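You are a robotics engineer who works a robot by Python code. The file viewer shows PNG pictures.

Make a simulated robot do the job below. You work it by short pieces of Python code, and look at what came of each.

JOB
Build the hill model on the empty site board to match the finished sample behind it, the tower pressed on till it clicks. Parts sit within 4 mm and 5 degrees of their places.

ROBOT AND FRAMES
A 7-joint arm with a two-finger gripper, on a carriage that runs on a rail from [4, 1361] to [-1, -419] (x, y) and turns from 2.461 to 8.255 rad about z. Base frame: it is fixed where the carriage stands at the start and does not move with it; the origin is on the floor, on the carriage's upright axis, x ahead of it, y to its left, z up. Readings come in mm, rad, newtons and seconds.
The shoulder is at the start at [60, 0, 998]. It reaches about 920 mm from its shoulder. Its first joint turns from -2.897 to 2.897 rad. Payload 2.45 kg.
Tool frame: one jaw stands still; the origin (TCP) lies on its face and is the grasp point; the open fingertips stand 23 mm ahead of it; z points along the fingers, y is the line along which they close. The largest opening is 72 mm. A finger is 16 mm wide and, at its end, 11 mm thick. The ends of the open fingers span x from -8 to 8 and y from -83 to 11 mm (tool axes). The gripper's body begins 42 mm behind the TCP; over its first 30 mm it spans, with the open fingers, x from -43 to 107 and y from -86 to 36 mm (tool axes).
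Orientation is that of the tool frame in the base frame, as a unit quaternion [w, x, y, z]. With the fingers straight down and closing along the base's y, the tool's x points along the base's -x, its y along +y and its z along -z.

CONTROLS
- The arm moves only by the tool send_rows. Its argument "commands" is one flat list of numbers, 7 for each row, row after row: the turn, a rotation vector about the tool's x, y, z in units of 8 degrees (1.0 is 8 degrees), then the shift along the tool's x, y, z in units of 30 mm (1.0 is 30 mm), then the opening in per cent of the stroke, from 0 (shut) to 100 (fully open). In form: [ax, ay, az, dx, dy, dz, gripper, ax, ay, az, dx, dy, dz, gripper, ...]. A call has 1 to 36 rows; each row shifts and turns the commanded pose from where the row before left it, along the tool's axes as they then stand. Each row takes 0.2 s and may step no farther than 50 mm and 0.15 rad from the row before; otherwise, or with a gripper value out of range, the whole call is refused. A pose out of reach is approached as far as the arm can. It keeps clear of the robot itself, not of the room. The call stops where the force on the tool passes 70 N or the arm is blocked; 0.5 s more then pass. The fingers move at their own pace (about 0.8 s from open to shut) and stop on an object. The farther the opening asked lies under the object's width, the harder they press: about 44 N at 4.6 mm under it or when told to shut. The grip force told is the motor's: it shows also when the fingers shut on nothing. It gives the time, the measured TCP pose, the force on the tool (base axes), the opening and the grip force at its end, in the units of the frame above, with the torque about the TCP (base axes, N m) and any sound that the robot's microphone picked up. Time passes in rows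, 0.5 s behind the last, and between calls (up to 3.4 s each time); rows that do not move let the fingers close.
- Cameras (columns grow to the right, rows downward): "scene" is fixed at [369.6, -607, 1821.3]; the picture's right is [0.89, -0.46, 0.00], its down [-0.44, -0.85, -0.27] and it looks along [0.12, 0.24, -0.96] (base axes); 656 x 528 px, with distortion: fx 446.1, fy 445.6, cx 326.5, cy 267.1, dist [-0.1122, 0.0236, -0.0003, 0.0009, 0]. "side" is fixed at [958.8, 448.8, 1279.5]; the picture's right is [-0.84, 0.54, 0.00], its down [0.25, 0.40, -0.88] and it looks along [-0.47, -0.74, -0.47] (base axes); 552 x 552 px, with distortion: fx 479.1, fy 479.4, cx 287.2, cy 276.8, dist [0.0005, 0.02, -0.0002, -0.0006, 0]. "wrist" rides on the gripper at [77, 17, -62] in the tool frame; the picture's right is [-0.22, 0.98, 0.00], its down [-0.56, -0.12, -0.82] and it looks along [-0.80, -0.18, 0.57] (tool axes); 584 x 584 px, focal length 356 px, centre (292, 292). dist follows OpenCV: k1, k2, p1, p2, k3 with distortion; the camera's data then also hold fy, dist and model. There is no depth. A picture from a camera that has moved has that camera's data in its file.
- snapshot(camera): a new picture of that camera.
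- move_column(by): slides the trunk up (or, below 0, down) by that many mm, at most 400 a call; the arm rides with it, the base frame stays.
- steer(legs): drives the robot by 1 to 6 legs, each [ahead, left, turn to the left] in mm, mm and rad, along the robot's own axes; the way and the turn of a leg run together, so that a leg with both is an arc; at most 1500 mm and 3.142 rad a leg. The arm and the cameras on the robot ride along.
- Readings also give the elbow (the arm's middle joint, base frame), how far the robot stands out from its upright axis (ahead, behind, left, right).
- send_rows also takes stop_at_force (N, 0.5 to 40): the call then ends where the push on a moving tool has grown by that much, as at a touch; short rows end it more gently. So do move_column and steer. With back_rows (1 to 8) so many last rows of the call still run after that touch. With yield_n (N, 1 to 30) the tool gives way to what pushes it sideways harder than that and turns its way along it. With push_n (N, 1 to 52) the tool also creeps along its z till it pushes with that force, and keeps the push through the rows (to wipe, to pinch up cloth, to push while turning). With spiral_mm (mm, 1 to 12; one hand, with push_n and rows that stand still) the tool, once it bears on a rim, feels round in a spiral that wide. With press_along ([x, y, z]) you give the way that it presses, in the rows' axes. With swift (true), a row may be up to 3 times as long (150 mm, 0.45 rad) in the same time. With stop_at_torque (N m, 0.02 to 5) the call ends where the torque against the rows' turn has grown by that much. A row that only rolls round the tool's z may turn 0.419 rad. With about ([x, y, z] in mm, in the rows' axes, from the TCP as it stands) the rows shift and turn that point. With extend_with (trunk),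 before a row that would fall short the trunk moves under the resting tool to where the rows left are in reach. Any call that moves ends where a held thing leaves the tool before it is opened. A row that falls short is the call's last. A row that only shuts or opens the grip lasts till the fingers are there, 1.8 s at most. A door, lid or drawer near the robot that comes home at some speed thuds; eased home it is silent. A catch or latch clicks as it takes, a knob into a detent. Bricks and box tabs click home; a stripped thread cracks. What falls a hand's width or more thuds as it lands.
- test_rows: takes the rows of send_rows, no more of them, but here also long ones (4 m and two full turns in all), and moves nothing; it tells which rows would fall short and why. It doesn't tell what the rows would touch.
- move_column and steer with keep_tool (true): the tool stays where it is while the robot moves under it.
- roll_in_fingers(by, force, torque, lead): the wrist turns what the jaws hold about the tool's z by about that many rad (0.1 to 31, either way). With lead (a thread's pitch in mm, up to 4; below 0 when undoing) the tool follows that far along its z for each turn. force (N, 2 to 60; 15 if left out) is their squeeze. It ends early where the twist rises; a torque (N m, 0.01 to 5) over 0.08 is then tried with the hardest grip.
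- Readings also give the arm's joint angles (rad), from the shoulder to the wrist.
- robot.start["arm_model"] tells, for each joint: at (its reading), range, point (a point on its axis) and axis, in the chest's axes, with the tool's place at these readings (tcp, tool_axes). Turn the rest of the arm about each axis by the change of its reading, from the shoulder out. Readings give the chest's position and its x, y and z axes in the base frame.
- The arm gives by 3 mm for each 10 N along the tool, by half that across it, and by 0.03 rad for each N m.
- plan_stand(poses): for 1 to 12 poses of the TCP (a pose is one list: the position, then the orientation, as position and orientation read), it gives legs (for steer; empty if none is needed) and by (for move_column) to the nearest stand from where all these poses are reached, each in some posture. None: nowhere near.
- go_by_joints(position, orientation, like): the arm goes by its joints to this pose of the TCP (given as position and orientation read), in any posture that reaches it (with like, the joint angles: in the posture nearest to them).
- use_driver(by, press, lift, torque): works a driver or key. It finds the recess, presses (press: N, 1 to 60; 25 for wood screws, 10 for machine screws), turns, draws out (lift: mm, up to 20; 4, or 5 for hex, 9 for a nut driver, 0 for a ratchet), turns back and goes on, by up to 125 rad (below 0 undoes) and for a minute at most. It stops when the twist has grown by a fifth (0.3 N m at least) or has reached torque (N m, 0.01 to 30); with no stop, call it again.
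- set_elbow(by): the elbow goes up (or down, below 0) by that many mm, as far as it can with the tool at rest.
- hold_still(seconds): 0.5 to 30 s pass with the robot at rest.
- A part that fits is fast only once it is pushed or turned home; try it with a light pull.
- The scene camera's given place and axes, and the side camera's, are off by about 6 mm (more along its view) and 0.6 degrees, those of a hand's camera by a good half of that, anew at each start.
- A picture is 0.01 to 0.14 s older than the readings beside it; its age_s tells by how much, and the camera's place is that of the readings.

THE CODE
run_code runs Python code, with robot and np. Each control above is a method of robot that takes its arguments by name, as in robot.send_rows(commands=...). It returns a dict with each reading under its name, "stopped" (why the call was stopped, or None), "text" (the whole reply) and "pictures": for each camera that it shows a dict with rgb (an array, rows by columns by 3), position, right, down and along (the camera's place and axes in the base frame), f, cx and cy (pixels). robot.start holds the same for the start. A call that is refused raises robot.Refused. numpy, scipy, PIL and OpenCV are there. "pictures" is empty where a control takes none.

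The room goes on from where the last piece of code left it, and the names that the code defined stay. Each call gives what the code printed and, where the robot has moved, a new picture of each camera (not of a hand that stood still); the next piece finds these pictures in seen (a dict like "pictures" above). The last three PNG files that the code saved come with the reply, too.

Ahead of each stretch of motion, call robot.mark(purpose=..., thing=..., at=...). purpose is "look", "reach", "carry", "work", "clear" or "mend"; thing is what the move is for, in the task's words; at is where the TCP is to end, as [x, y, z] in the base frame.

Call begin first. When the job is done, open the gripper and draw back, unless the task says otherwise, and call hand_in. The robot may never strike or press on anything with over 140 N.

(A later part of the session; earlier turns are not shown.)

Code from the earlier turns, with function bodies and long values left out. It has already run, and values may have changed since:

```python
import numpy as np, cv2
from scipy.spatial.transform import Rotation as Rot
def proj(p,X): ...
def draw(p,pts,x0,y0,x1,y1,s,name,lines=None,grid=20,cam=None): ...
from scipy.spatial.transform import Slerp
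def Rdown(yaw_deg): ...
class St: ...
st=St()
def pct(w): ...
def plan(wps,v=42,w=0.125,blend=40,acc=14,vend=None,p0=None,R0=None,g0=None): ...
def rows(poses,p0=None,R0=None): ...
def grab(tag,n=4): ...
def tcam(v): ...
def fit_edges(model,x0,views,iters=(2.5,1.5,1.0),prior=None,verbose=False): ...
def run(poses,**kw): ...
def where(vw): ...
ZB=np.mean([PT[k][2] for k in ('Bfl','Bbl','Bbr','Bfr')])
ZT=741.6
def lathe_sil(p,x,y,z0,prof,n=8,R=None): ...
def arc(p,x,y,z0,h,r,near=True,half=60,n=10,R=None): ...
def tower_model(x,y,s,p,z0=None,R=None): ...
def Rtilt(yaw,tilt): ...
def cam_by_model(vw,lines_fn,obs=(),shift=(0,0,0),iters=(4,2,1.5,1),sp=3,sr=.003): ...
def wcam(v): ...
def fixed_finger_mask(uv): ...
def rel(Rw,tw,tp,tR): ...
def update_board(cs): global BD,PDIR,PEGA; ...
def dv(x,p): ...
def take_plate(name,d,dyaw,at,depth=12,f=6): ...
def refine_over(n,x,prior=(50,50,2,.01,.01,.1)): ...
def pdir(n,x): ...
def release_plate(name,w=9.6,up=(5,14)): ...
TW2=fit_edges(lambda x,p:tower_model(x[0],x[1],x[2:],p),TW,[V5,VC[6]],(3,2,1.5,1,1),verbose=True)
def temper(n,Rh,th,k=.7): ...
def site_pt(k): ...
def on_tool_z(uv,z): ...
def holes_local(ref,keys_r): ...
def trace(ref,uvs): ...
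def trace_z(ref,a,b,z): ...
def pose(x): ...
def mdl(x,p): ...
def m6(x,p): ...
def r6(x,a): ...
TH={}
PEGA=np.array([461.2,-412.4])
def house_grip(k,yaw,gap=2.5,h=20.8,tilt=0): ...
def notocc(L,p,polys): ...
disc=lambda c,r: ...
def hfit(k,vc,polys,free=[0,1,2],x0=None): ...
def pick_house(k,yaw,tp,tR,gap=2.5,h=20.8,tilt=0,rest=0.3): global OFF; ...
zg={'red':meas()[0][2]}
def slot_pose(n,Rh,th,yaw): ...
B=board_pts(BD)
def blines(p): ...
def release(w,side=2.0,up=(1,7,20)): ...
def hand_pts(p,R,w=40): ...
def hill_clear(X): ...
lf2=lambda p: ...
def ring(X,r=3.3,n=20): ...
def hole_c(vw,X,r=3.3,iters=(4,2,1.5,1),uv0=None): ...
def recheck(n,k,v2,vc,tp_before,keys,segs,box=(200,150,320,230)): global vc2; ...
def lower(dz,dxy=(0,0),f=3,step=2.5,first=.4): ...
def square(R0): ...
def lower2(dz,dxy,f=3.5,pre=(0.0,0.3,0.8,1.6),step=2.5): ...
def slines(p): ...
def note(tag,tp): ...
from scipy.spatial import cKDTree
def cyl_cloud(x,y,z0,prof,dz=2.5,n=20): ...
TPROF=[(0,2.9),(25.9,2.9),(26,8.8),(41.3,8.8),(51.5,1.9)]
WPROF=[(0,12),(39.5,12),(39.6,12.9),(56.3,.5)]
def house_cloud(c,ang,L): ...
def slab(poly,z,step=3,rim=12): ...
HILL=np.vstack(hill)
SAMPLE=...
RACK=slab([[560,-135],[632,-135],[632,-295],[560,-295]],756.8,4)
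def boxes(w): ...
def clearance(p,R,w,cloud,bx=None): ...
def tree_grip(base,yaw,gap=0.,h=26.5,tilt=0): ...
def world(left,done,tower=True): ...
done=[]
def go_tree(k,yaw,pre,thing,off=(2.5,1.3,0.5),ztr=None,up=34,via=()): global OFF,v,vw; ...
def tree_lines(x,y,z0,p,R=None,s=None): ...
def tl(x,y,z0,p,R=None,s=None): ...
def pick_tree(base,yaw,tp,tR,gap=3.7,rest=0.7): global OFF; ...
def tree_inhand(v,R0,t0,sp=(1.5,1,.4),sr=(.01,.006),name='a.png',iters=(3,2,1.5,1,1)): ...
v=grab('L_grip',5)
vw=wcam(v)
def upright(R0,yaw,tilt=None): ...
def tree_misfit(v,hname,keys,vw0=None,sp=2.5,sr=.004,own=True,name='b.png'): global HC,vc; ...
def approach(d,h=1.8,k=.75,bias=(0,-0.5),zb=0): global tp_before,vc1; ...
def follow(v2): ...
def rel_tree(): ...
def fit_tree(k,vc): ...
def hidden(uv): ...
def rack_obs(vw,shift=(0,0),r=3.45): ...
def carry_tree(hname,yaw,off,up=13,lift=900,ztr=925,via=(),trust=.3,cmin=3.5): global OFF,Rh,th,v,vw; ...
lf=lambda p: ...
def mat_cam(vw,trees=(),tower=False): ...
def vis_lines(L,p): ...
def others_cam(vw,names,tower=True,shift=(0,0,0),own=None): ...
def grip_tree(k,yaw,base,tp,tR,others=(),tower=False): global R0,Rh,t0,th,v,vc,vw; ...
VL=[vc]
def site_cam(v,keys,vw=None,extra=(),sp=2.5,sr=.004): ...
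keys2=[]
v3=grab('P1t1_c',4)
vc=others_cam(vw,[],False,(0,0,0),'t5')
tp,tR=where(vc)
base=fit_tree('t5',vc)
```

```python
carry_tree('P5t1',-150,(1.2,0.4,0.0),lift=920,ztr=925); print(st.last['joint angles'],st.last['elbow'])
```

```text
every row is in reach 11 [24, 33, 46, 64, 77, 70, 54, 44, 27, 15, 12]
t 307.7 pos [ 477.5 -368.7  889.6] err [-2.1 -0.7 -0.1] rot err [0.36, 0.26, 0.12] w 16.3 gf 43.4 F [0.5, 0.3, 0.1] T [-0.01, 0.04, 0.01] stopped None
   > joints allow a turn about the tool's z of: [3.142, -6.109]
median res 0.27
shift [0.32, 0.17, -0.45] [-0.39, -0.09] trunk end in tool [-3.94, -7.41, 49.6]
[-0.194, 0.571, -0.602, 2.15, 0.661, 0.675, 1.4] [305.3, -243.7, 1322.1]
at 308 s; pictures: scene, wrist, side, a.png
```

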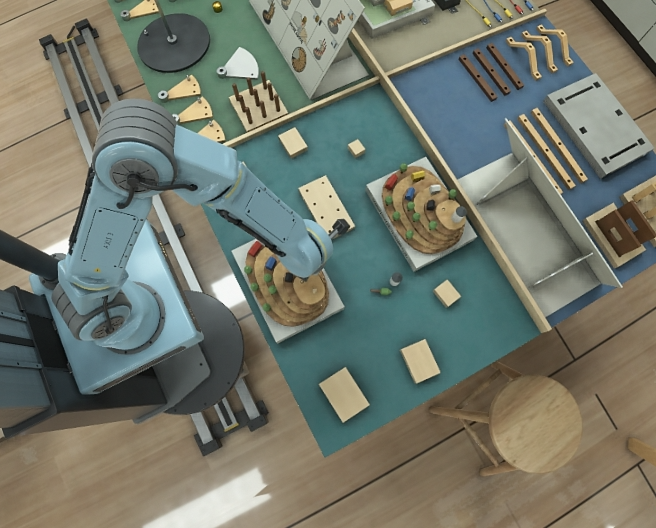

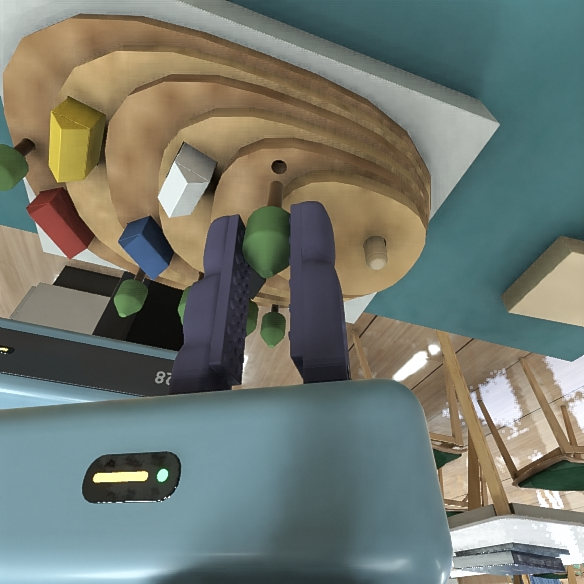

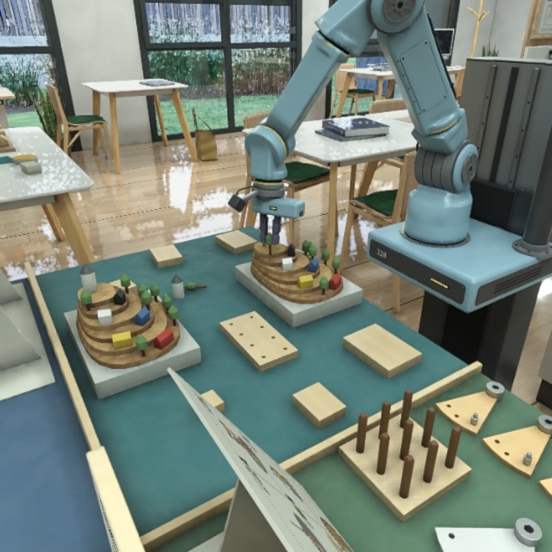

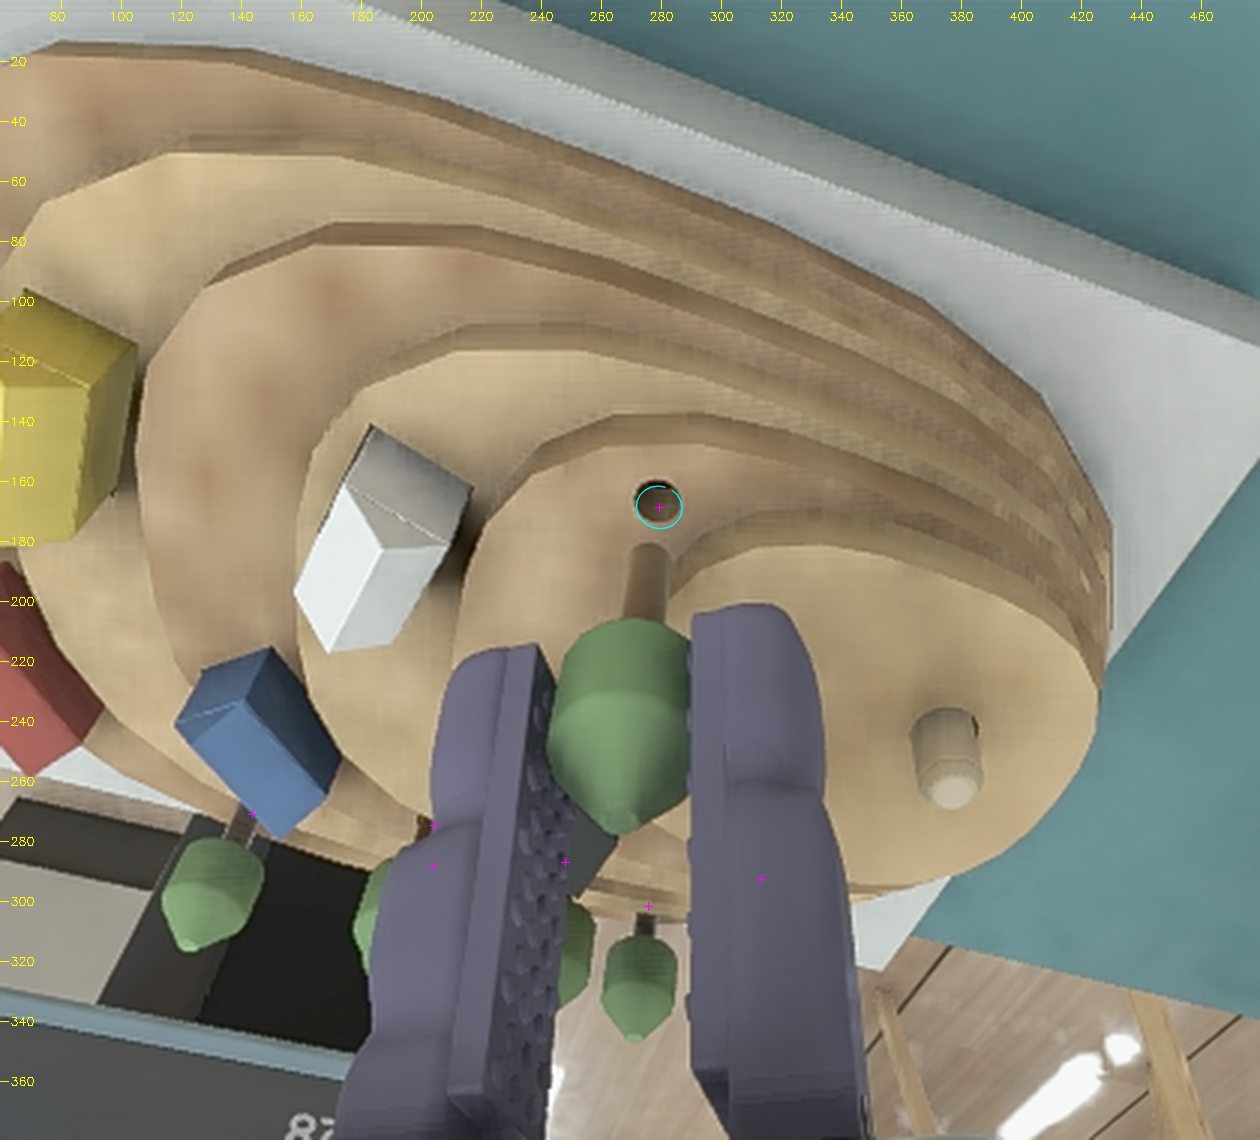

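```python
lerp=lambda a,b,t0_,t1_,n=8:np.array([a+(b-a)*t for t in np.linspace(t0_,t1_,n)])
def vis_lines(L,p):
    out=[]
    for l in L:
        uv=proj(p,l); ok=np.array([not hidden(u) and 5<u[0]<579 and u[1]>5 for u in uv])&((l-p['position'])@p['along']>10)
        if ok.sum()>=3: out.append(l[ok])
    return out
SIL=[lerp(B[2],B[3],.02,.27,12),lerp(B[2],B[3],.83,.95,5),lerp(B[0],B[1],.01,.1,5),lerp(B[0],B[3],.01,.07,5),lerp(B[2],B[1],.02,.5,12)]
keys=['P5t1']
_ro=rack_obs; rack_obs=lambda *a,**k:[]
d,dt=tree_misfit(v,'P5t1',keys,name='a.png',sp=1.5,sr=.0015); VPEG=[vc]
q=dict(vc); q['rgb']=(255*(np.clip(v['f32'],0,255)/255)**0.7).astype(np.uint8)
draw(q,[],0,0,584,380,2,'b.png',SIL+[ring(np.r_[PEGA,850.5],3.3),ring(np.r_[PEGA,836.7],4.9)],50)
```

```text
P5t1 [0.8 0.5] 3.3; cam shift [-0.5 -0.7 -0.5] [0.08, 0.23, -0.01] med res 0.06
[[0.2, -0.2]]
TCP seen [ 479.6 -368.1  889.6] minus cmd [-0.  -0.  -0.1] rot [0.26, 0.36, 0.05]
hole [-0.1  0.   0. ] 3.3
hole minus trunk end [1.42, 0.24, -12.96] tool axes [1.35, 0.5] height by reading 12.1 lean [ 0.4 -0.3]
at 308 s; pictures: a.png, b.png
```

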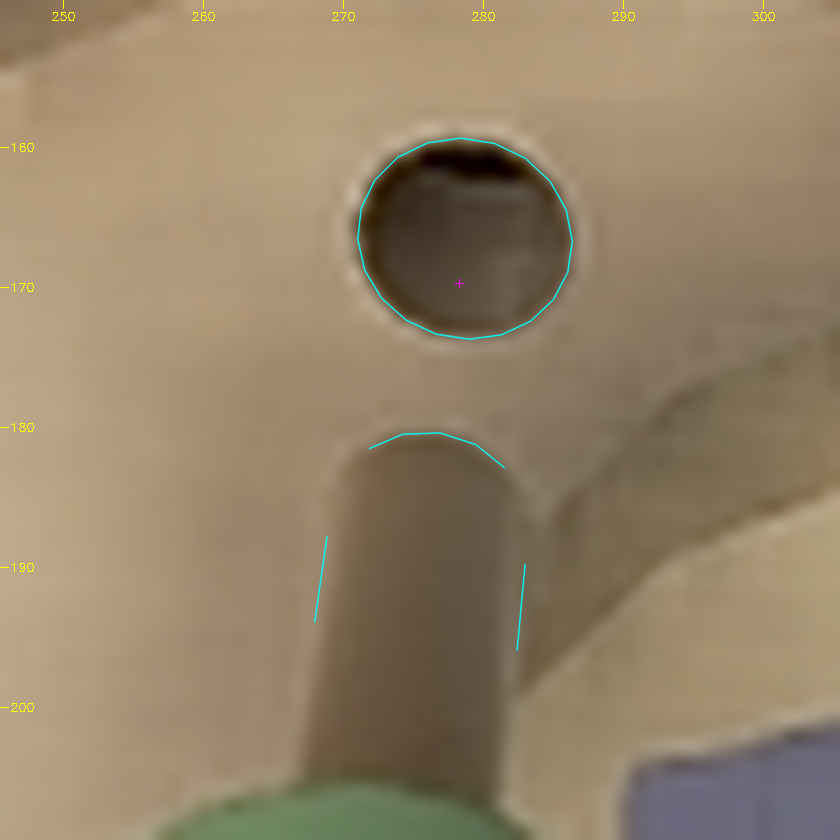

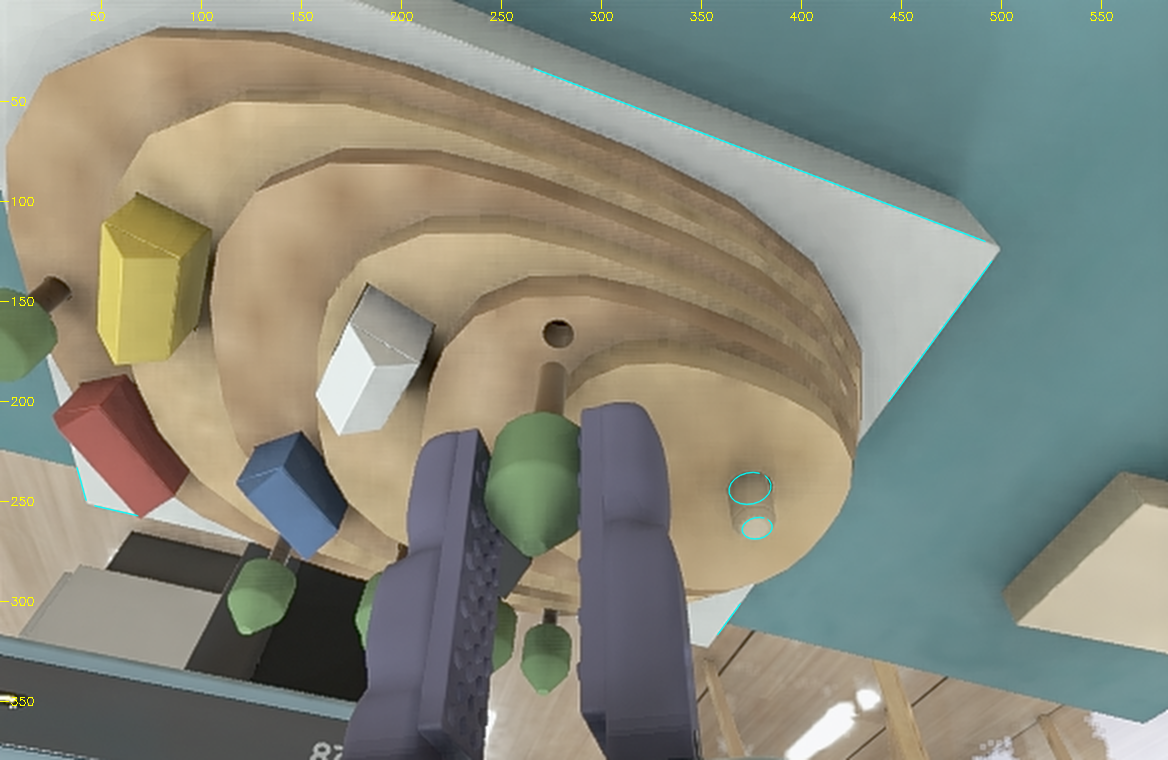

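```python
r=approach(d,k=.6,bias=(0.,-0.1))
v2=grab('P5t1_b',6)
keys2=[]
d,dt=tree_misfit(v2,'P5t1',keys2,follow(v2),sp=1.5,sr=.001,own=False); VPEG.append(vc)
```

```text
t 308.6 pos [ 480.  -367.9  877.5] err [-0.4  0.1 -1. ] rot err [0.36, 0.26, 0.01] w 16.3 gf 43.6 F [0.1, -0.7, -0.3] T [-0.05, -0.03, 0.0] stopped None
   > joints allow a turn about the tool's z of: [3.142, -6.109]
cam shift [-0.7  0.1  0.6] [-0.01, 0.0, -0.01] med res 0.04
[]
TCP seen [ 481.3 -367.1  878.1] minus cmd [ 0.9  0.9 -0.4] rot [0.26, 0.36, 0.04]
hole minus trunk end [-0.34, -0.69, -1.46] tool axes [-0.64, 0.43] height by reading -0.0 lean [ 0.4 -0.3]
at 309 s; pictures: scene, wrist, side, b.png
```

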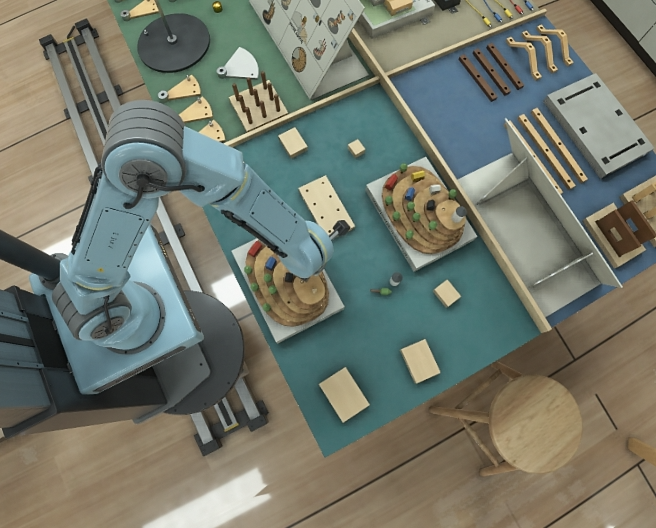

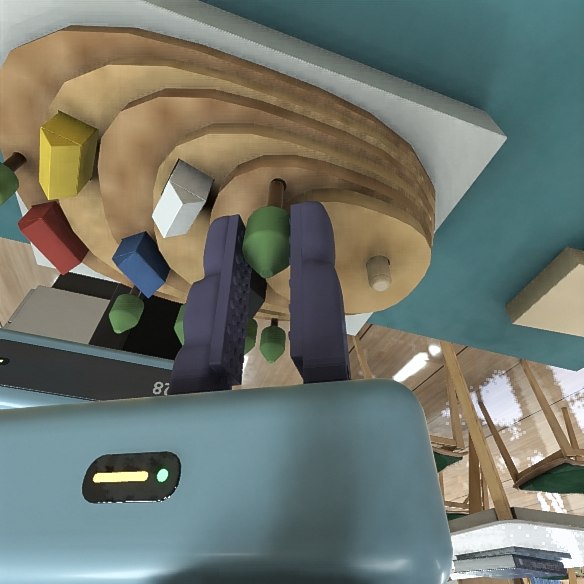

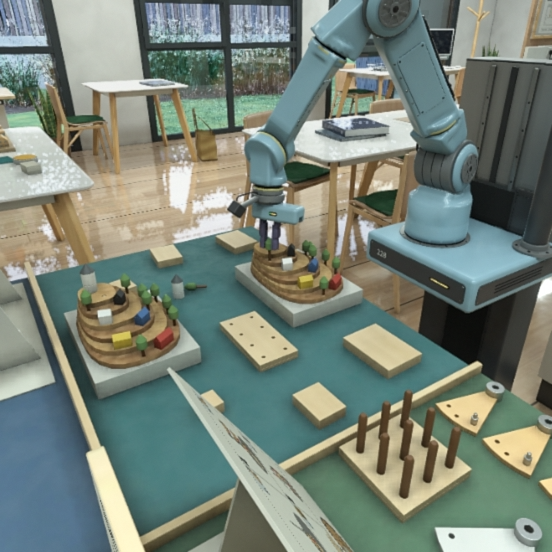

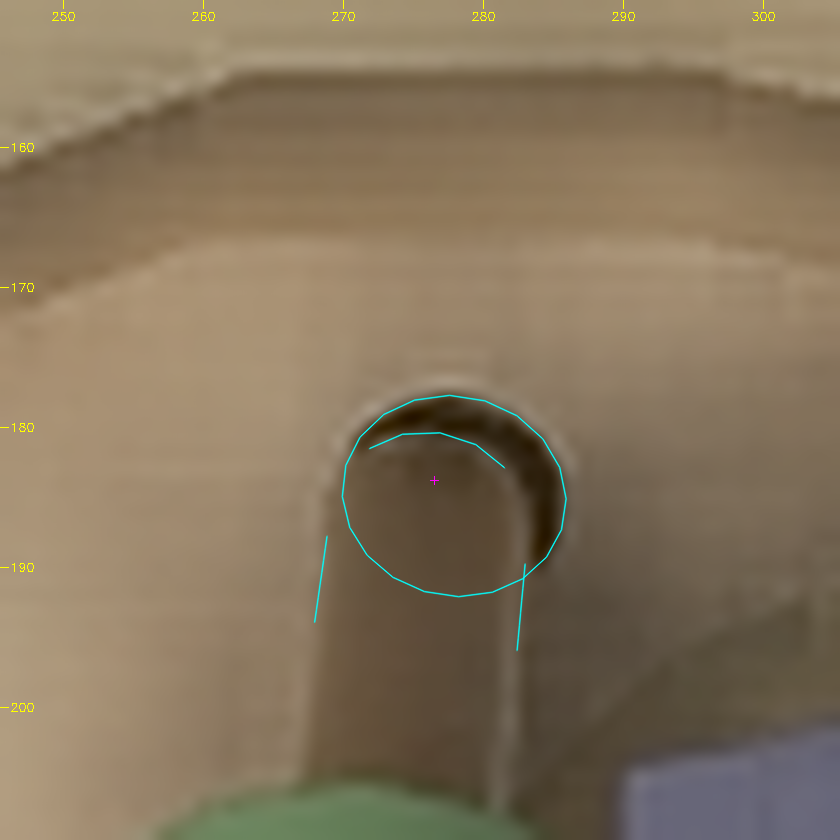

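```python
r=lower2(12.6,(-0.45,0.4),f=4,pre=(0.3,1.2,2.2,3.5),step=3)
v3=grab('P5t1_c',4)
d,dt=tree_misfit(v3,'P5t1',keys2,follow(v3),sp=1.5,sr=.001,own=False); VPEG.append(vc)
```

```text
t 310.9 pos [ 480.  -370.2  867.9] err [-0.3 -1.6  0. ] rot err [0.4, 0.15, -0.1] w 16.3 gf 43.9 F [-0.8, 0.1, -0.4] T [0.01, -0.02, 0.03] stopped stopped in row 8: the force on the tool changed by as much as was asked; the commanded pose now lies on the row's line, as far along as the tool got
   > joints allow a turn about the tool's z of: [3.142, -6.109]
   > stopped in row 8: the force on the tool changed by as much as was asked; the commanded pose now lies on the row's line, as far along as the tool got
cam shift [-1.3  1.1 -0.2] [0.0, -0.02, -0.05] med res 0.09
[]
TCP seen [ 480.8 -368.4  867.6] minus cmd [ 0.5  0.1 -0.3] rot [0.26, 0.34, 0.0]
hole minus trunk end [0.19, 0.6, 9.02] tool axes [0.47, -0.43] height by reading -9.6 lean [ 0.3 -0.3]
at 311 s; pictures: scene, wrist, side, b.png
```

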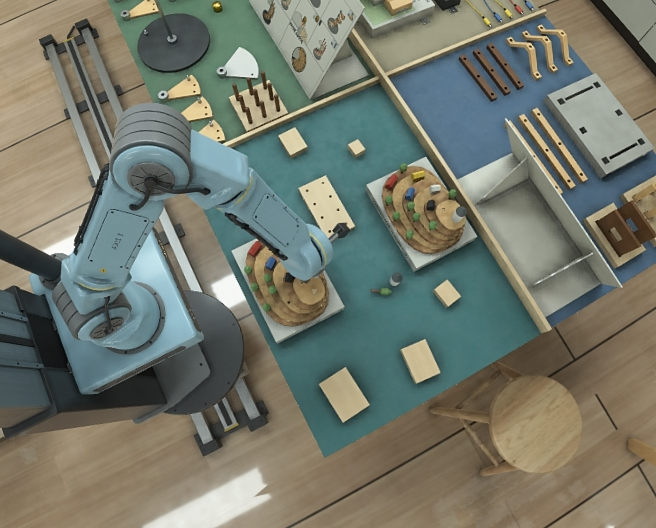

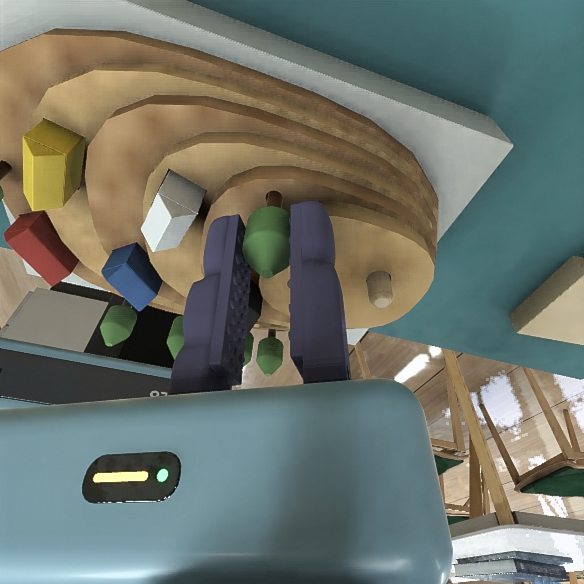

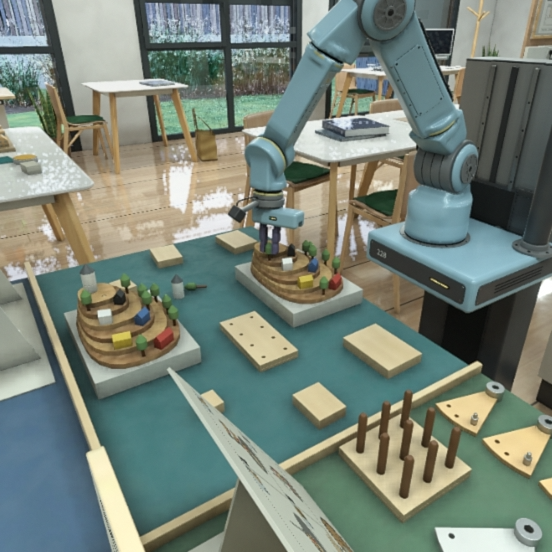

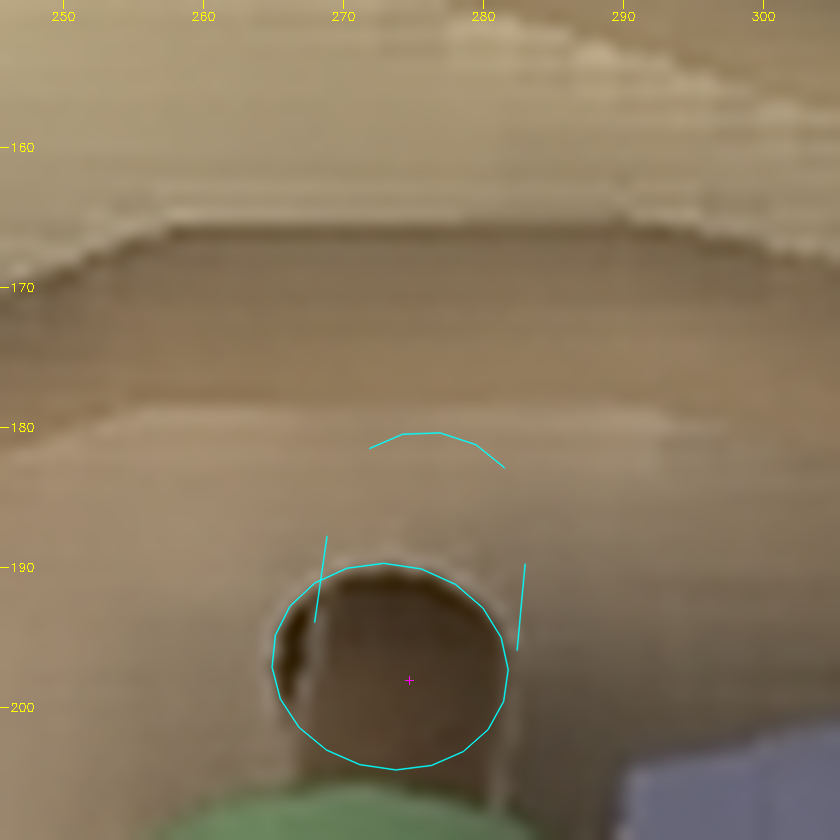

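```python
done.append('P5t1'); rack_obs=_ro; SIL=[]
def tower_grip(base,yaw,gap,h=21.):
    R=Rdown(yaw); return np.array(base)+[0,0,h]+R[:,1]*(12.9+gap)-R[:,2]*23,R
yawt=-105; off=np.array([1.6,1.2,0.0]); GW=pct(33.5)
pg,Rg=tower_grip([TW2[0],TW2[1],ZT],yawt,3.8); hov=pg-off+[0,0,46]
pre=rel_tree()
ps=plan([(pre[-1][0]+[8,-4,18],None,None),(hov+[0,0,65],Rg,GW),(hov,Rg,GW)],p0=pre[-1][0],R0=pre[-1][1],g0=pre[-1][2],blend=32,v=38,acc=9)
cl=world([],done); c_=[clearance(p+off,R,30,cl) for p,R,g_ in ps]; t=robot.test_rows(commands=rows(pre+ps))['text']
print(t,len(ps),np.round(c_).astype(int).tolist(),clearance(pg,Rg,33.5,world([],done,False))); assert 'every row' in t and min(c_)>6
robot.mark(purpose='clear',thing='tree',at=[float(a) for a in pre[-1][0]]); run(pre)
robot.mark(purpose='reach',thing='tower',at=[float(a) for a in pg]); run(ps); OFF=off.copy()
v=grab('tower_hover',5); vw=wcam(v)
twl=lambda p:tower_model(TW2[0],TW2[1],TW2[2:],p)
vc=cam_by_model(vw,twl,iters=(4,2,1.5,1),sp=1.5,sr=.0007); tp,tR=where(vc)
q=dict(vc); q['rgb']=(255*(np.clip(v['f32'],0,255)/255)**0.8).astype(np.uint8)
draw(q,[],200,80,330,230,7,'a.png',twl(vc),10); VL.append(vc)
```

```text
every row is in reach 13 [26, 35, 33, 35, 53, 77, 94, 82, 74, 55, 34, 21, 17] -0.48164218508918566
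t 312.8 pos [ 479.7 -374.   909.9] err [-2. -3.  0.] rot err [0.4, 0.15, -0.1] w 24.4 gf 0.0 F [0.5, 0.1, -1.1] T [0.02, 0.02, 0.01] stopped None
   > joints allow a turn about the tool's z of: [3.142, -5.934]
t 315.7 pos [ 670.4 -470.   831.1] err [ 0.2 -2.3 -0.5] rot err [0.41, 0.03, -0.11] w 33.2 gf 0.0 F [0.1, 0.3, -0.2] T [-0.01, -0.04, 0.0] stopped None
   > joints allow a turn about the tool's z of: [3.316, -4.538]
cam shift [-1.2 -0.1  1.4] [-0.0, -0.01, -0.0] med res 0.24
TCP seen [ 671.1 -467.7  832.9] minus cmd [ 0.9 -0.   1.3] rot [0.2, 0.0, -0.06]
at 316 s; pictures: scene, wrist, side, a.png
```

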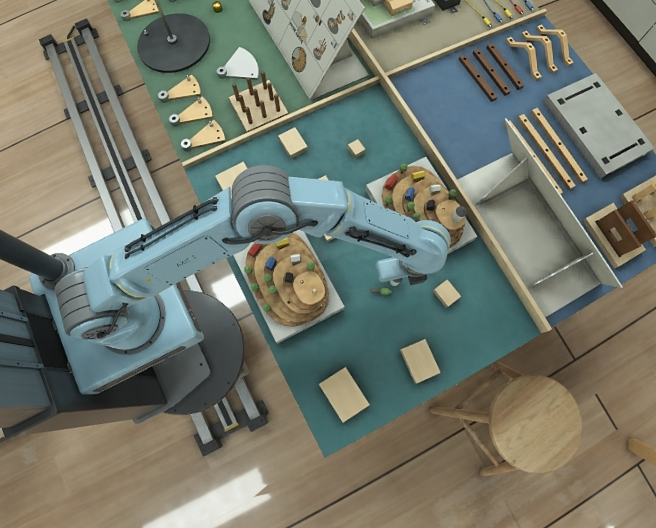

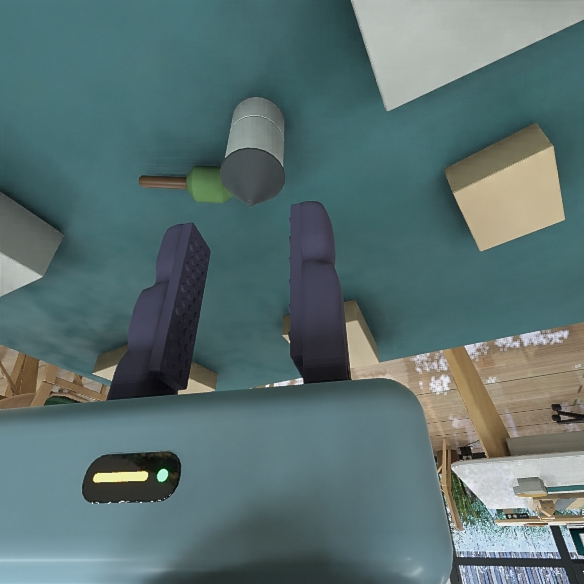

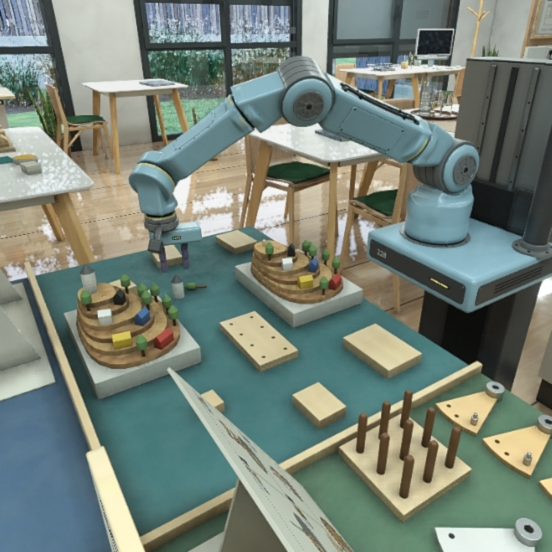

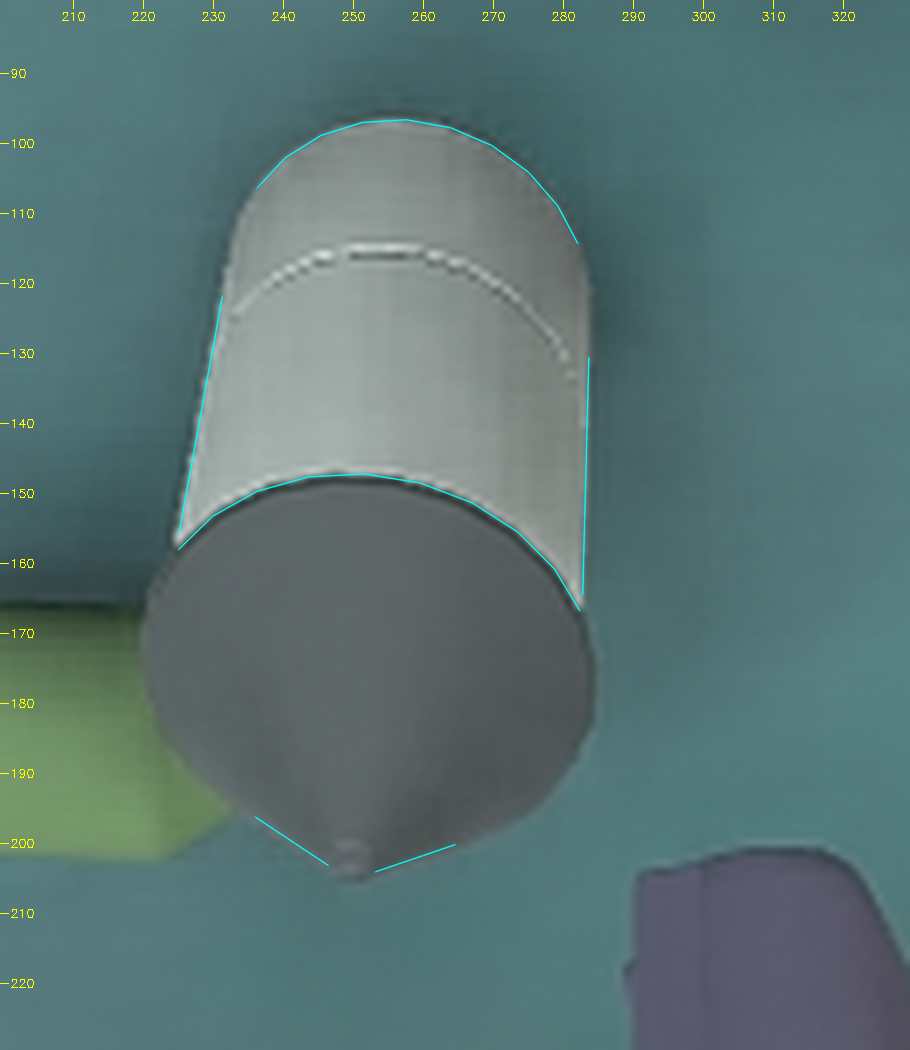

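```python
yawt=-88; OFF=0.7*(tp-st.p)+0.3*np.array([1.6,1.0,0.3])
base=np.r_[TW2[:2],ZT]; pg,Rg=tower_grip(base,yawt,3.7,22.); p=pg-OFF
print(clearance(pg,Rg,33.5,world([],done,False)))
p0=st.p.copy(); R0_=st.R.copy(); sl=Slerp([0,1],Rot.from_matrix(np.array([R0_,Rg])))
ps=[]
for a,b in ((.1,.35),(.28,.7),(.52,1),(.76,1),(.93,1)):
    R=sl([b])[0].as_matrix(); c_=base+R[:,1]*16.6-OFF
    ps.append((np.r_[c_[:2],p0[2]+(p[2]-p0[2])*a],R,st.g))
q=p-Rg[:,1]*3.7
ps+=[((p+q)/2,Rg,st.g),(q,Rg,st.g),(q,Rg,0.),(q,Rg,0.)]
print([round(clearance(a+OFF,R,33.2,world([],done,True)),1) for a,R,g_ in ps[:5]])
robot.mark(purpose='reach',thing='tower',at=[float(a) for a in pg])
r=run(ps)
v=grab('tower_grip',6); vw=wcam(v); zg['tower']=v['tp'][2]
tpg,tRg=where(vw); R0,t0=rel(np.eye(3),base,tpg,tRg); print(t0)
def tower_inhand(v,R0,t0,sp=(2,1.5,1),sr=(.02,.02),name='a.png',iters=(3,2,1.5,1,1)):
    tc=tcam(v); piv=R0@[0,0,39.6]+t0
    def pose(x): D=Rot.from_rotvec([x[3],x[4],0]).as_matrix(); return D@R0,D@(t0-piv)+piv+x[:3]
    def full(x,p):
        R,t=pose(x); L=tower_model(t[0],t[1],TW2[2:],p,t[2],R)
        return lathe_sil(p,t[0],t[1],t[2],[((0,12.),(19,12.))],R=R)+L[2:]
    keep=[~fixed_finger_mask(proj(tc,l)) for l in full(np.zeros(5),tc)]
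    mdl=lambda x,p:[l[k_] for l,k_ in zip(full(x,p),keep) if k_.sum()>=3]
    x=fit_edges(mdl,np.zeros(5),[tc],iters,prior=lambda x:.3*np.r_[x[:3]/sp,x[3:]/sr],verbose=True); R,t=pose(x)
    print('shift',x[:3].round(2).tolist(),np.degrees(x[3:]).round(2).tolist(),'base in tool',t.round(2).tolist())
    q=dict(tc); q['rgb']=(255*(np.clip(v['f32'],0,255)/255)**0.8).astype(np.uint8)
    if name: draw(q,[],195,140,325,310,6,name,mdl(x,tc),10)
    return R,t
t0[1]=-12.3
Rh,th=tower_inhand(v,R0,t0)
```

```text
17.135110993246105
[np.float64(17.2), np.float64(12.2), np.float64(5.7), np.float64(4.0), np.float64(4.0)]
t 318.3 pos [ 665.5 -463.6  784.7] err [-2.  -1.6 -0.9] rot err [0.4, 0.09, 0.11] w 23.9 gf 43.7 F [-0.2, -0.4, 0.7] T [0.0, 0.02, 0.0] stopped None
   > mean force: [0.05, -0.09, 0.6]
   > joints allow a turn about the tool's z of: [3.142, -4.363]
TCP seen [ 668.3 -462.   785.8] minus cmd [ 0.8 -0.   0.2] rot [0.2, 0.04, 0.05]
[  0.1 -12.6  44.2]
median res 0.1
shift [0.37, 0.68, -0.43] [0.12, -0.39] base in tool [0.23, -11.7, 43.78]
at 318 s; pictures: scene, wrist, side, a.png
```

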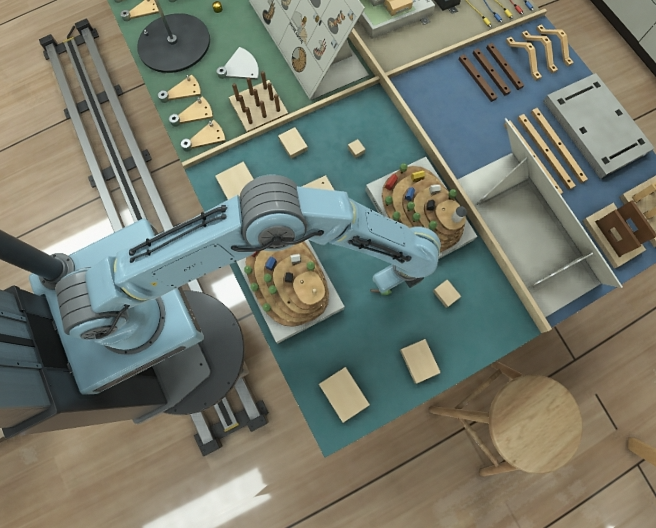

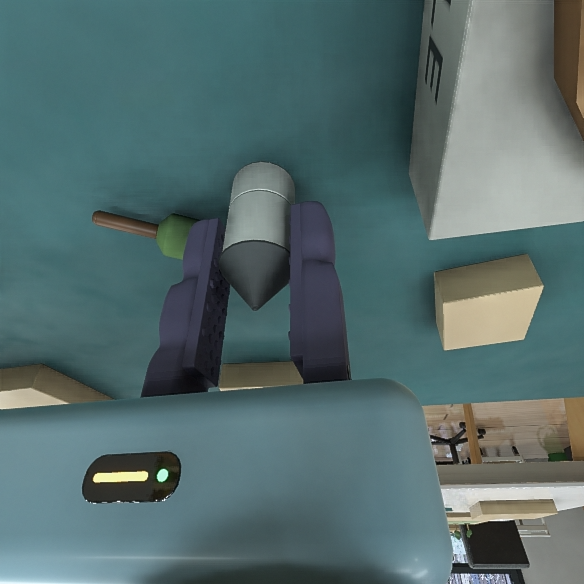

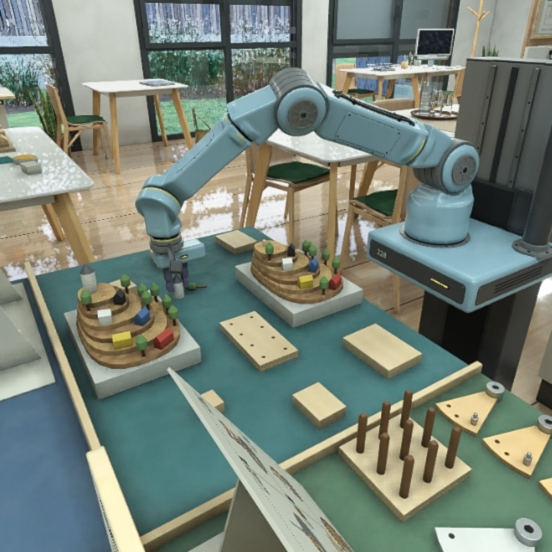

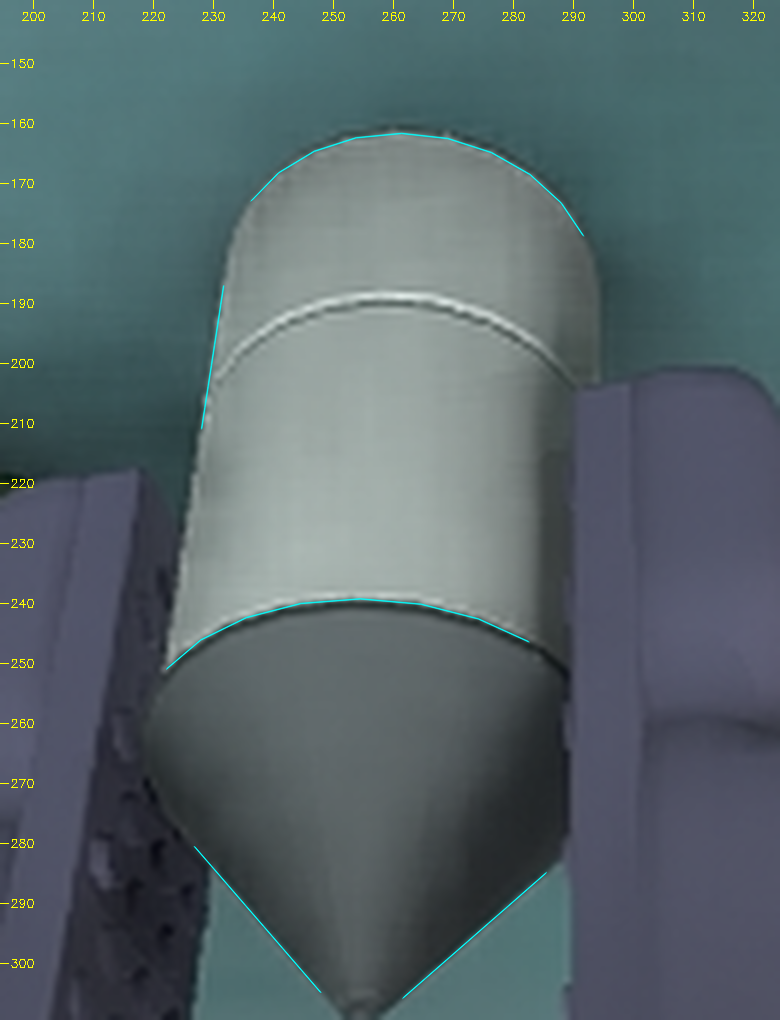

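```python
Rh=Rot.from_rotvec(Rot.from_matrix(Rh@R0.T).as_rotvec()*.5).as_matrix()@R0
Rt=upright(Rh,-88,0); off=np.array([1.5,0.3,0.]); PT_TOP=np.r_[PEGA,ZB+74]
pt=PT_TOP-Rt@th; hov=pt-off+[0,0,12]
ps=plan([(np.r_[st.p[:2],925],None,None),(np.r_[hov[:2],945],Rt,None),(hov,Rt,None)],blend=30,v=38,acc=9)
TOW_LOCAL=cyl_cloud(0,0,0,WPROF,dz=5,n=12)
cl=np.vstack([HILL,SAMPLE,RACK]+[cyl_cloud(*TH[j][:2],TH[j][2]-10,TPROF) for j in done]); kd=cKDTree(cl)
c_=[min(clearance(p+off,R,24,cl),kd.query(TOW_LOCAL@(R@Rh).T+p+off+R@th)[0].min()) for p,R,g_ in ps]; t=robot.test_rows(commands=rows(ps))['text']
print(t,len(ps),np.round(c_).astype(int).tolist(),clearance(pt-[0,0,14],Rt,32,cl)); assert 'every row' in t and min(c_)>6
robot.mark(purpose='carry',thing='tower',at=[float(a) for a in pt]); run(ps); OFF=off.copy()
v=grab('tower_over',6); vw=wcam(v)
Rh,th=tower_inhand(v,Rh,th,sp=(.7,.7,.4),sr=(.01,.01))
q=dict(vw); q['rgb']=(255*(np.clip(vw['f32'],0,255)/255)**0.7).astype(np.uint8)
draw(q,[TH['P4t1'],np.r_[446.3,-379.4,836.5]],0,0,584,380,2,'b.png',[lerp(B[2],B[3],0,1,20),ring(np.r_[PEGA,850.5],3.3),ring(np.r_[PEGA,836.7],4.9)],50)
```

```text
every row is in reach 14 [23, 32, 46, 63, 90, 109, 115, 99, 73, 52, 48, 34, 20, 14] 9.531483650861624
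t 321.5 pos [ 470.3 -416.8  905.2] err [-1.1 -4.  -1.1] rot err [0.01, 0.1, 0.11] w 23.9 gf 43.3 F [-0.1, 0.4, 0.1] T [-0.01, -0.01, 0.02] stopped None
   > joints allow a turn about the tool's z of: [4.189, -4.712]
median res 0.09
shift [0.05, 0.0, 0.09] [0.09, -0.18] base in tool [0.16, -11.76, 43.87]
at 321 s; pictures: scene, wrist, side, a.png, b.png
```

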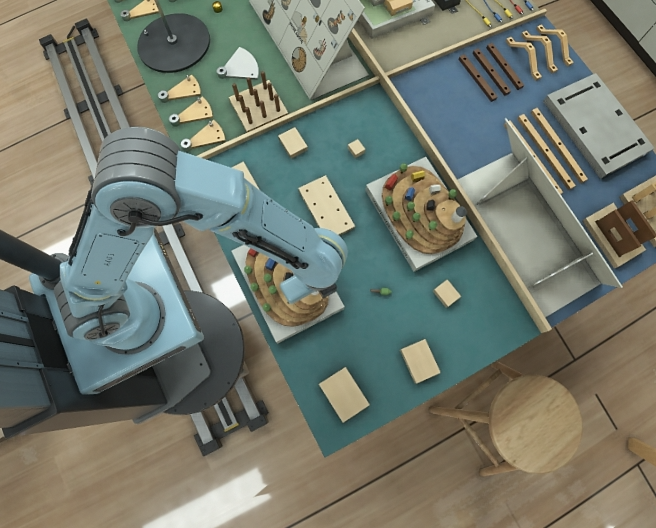

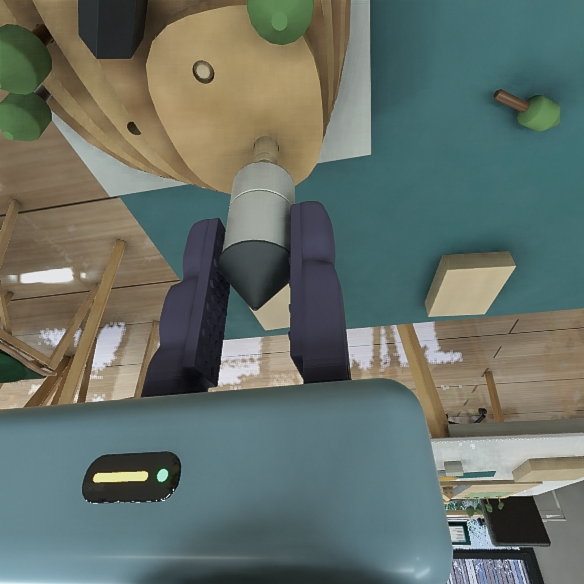

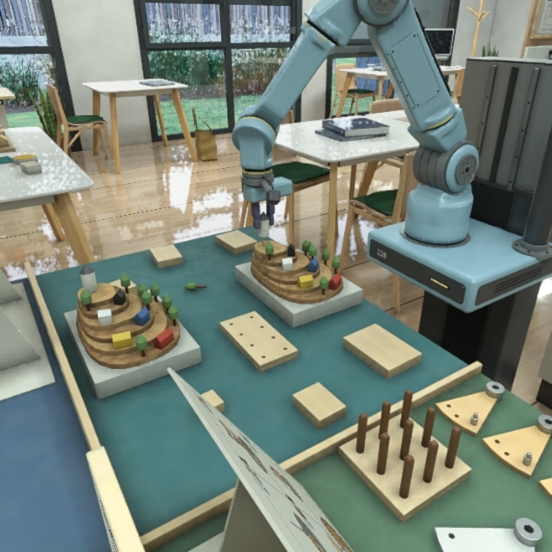

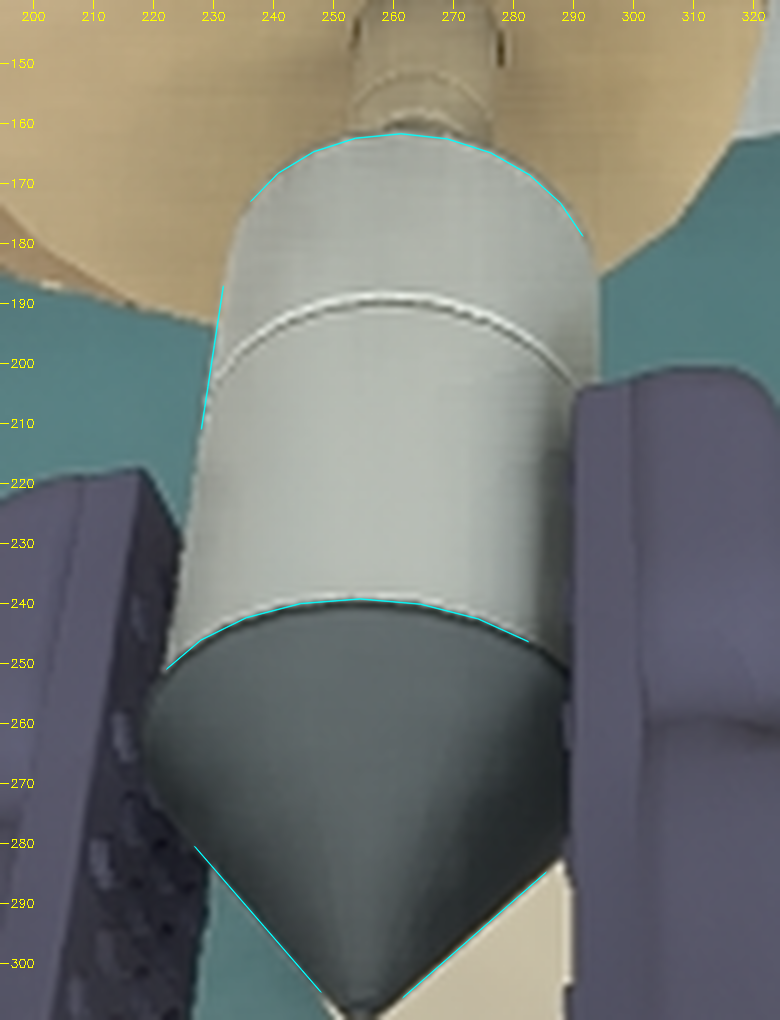

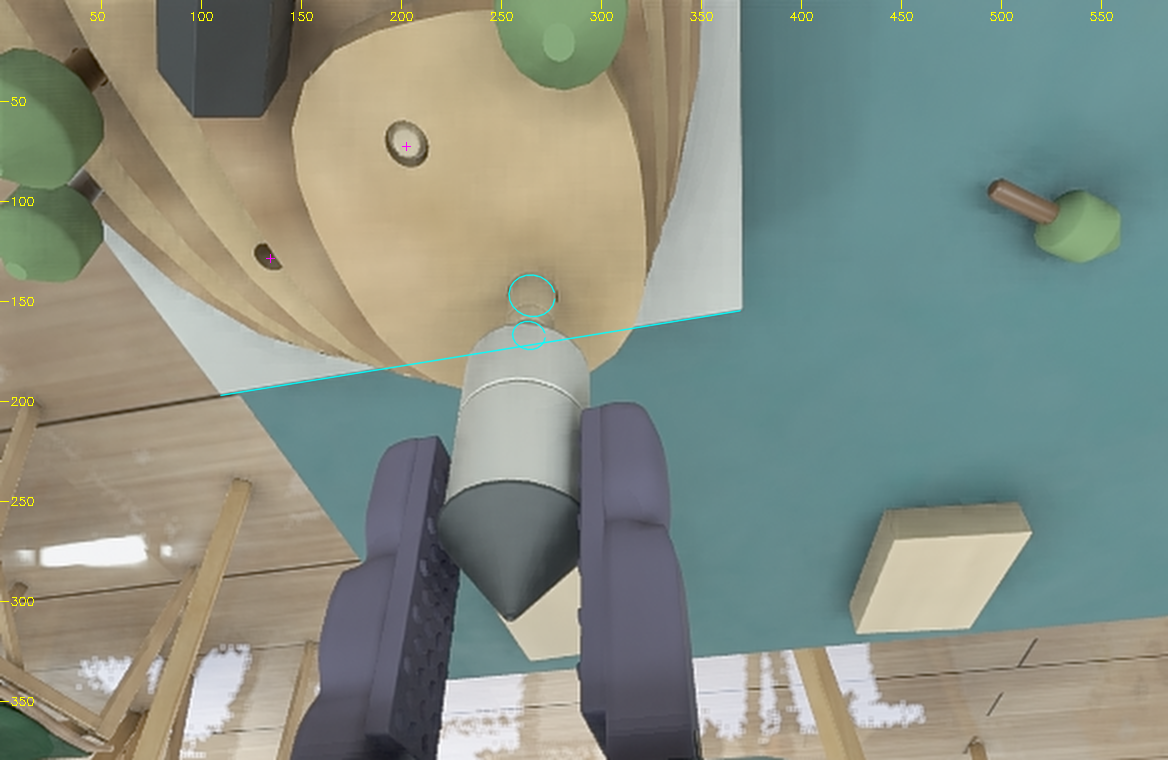

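```python
def peg_lines(x,p,top=True):
    X,Y,r,hc,rt,ht=x
    L=lathe_sil(p,X,Y,836.7,[((2,r),(hc,r))])+[arc(p,X,Y,836.7,hc,r,True,50,8)]
    if top: L+=[ring([X,Y,836.7+ht],rt)]
    return L
xp=fit_edges(lambda x,p:peg_lines(x,p),np.r_[PEGA,4.9,10,3.2,13.8],VPEG,(2,1.5,1,1),verbose=True); print(xp.round(2))
q=dict(VPEG[1]); q['rgb']=(255*(np.clip(q['f32'],0,255)/255)**1.2).astype(np.uint8); draw(q,[],355,245,405,300,12,'a.png',peg_lines(xp,q),10)
SIL=[lerp(B[2],B[3],.01,.18,8),lerp(B[2],B[3],.78,.99,8),lerp(B[2],B[1],.01,.4,12),lerp(B[3],B[0],.01,.2,8)]
uvb,xb=hole_c(vw,np.r_[446.3,-379.4,836.5],2.3,uv0=(203,70.5)); print(xb)
vc=cam_by_model(vw,lambda p:vis_lines(SIL,p)+peg_lines(xp,p,False),[(np.r_[446.3,-379.4,836.5],uvb)],iters=(3,2,1.5,1),sp=1.5,sr=.001); tp,tR=where(vc)
tb=tp+tR@th; d=np.r_[xp[:2],836.7+xp[5]]-tb; print('peg top minus tower base',d.round(2),'lean',np.degrees((tR@Rh[:,2])[:2]).round(2))
q=dict(vc); q['rgb']=(255*(np.clip(q['f32'],0,255)/255)**1.2).astype(np.uint8); draw(q,[],235,120,295,180,12,'b.png',peg_lines(xp,q),10)
```

```text
median res 0.22
[ 461.8 -411.5    4.9   12.5    3.    14.8]
[ 446.2 -378.2    3. ]
cam shift [ 0.7 -0.9 -1.3] [-0.06, 0.31, -0.05] med res 0.2
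TCP seen [ 473.1 -414.9  904.8] minus cmd [ 1.7 -2.1 -1.5] rot [-0.06, 0.36, 0.01]
peg top minus tower base [ 0.8  3.5 -9.5] lean [0.4 0.2]
at 321 s; pictures: a.png, b.png
```

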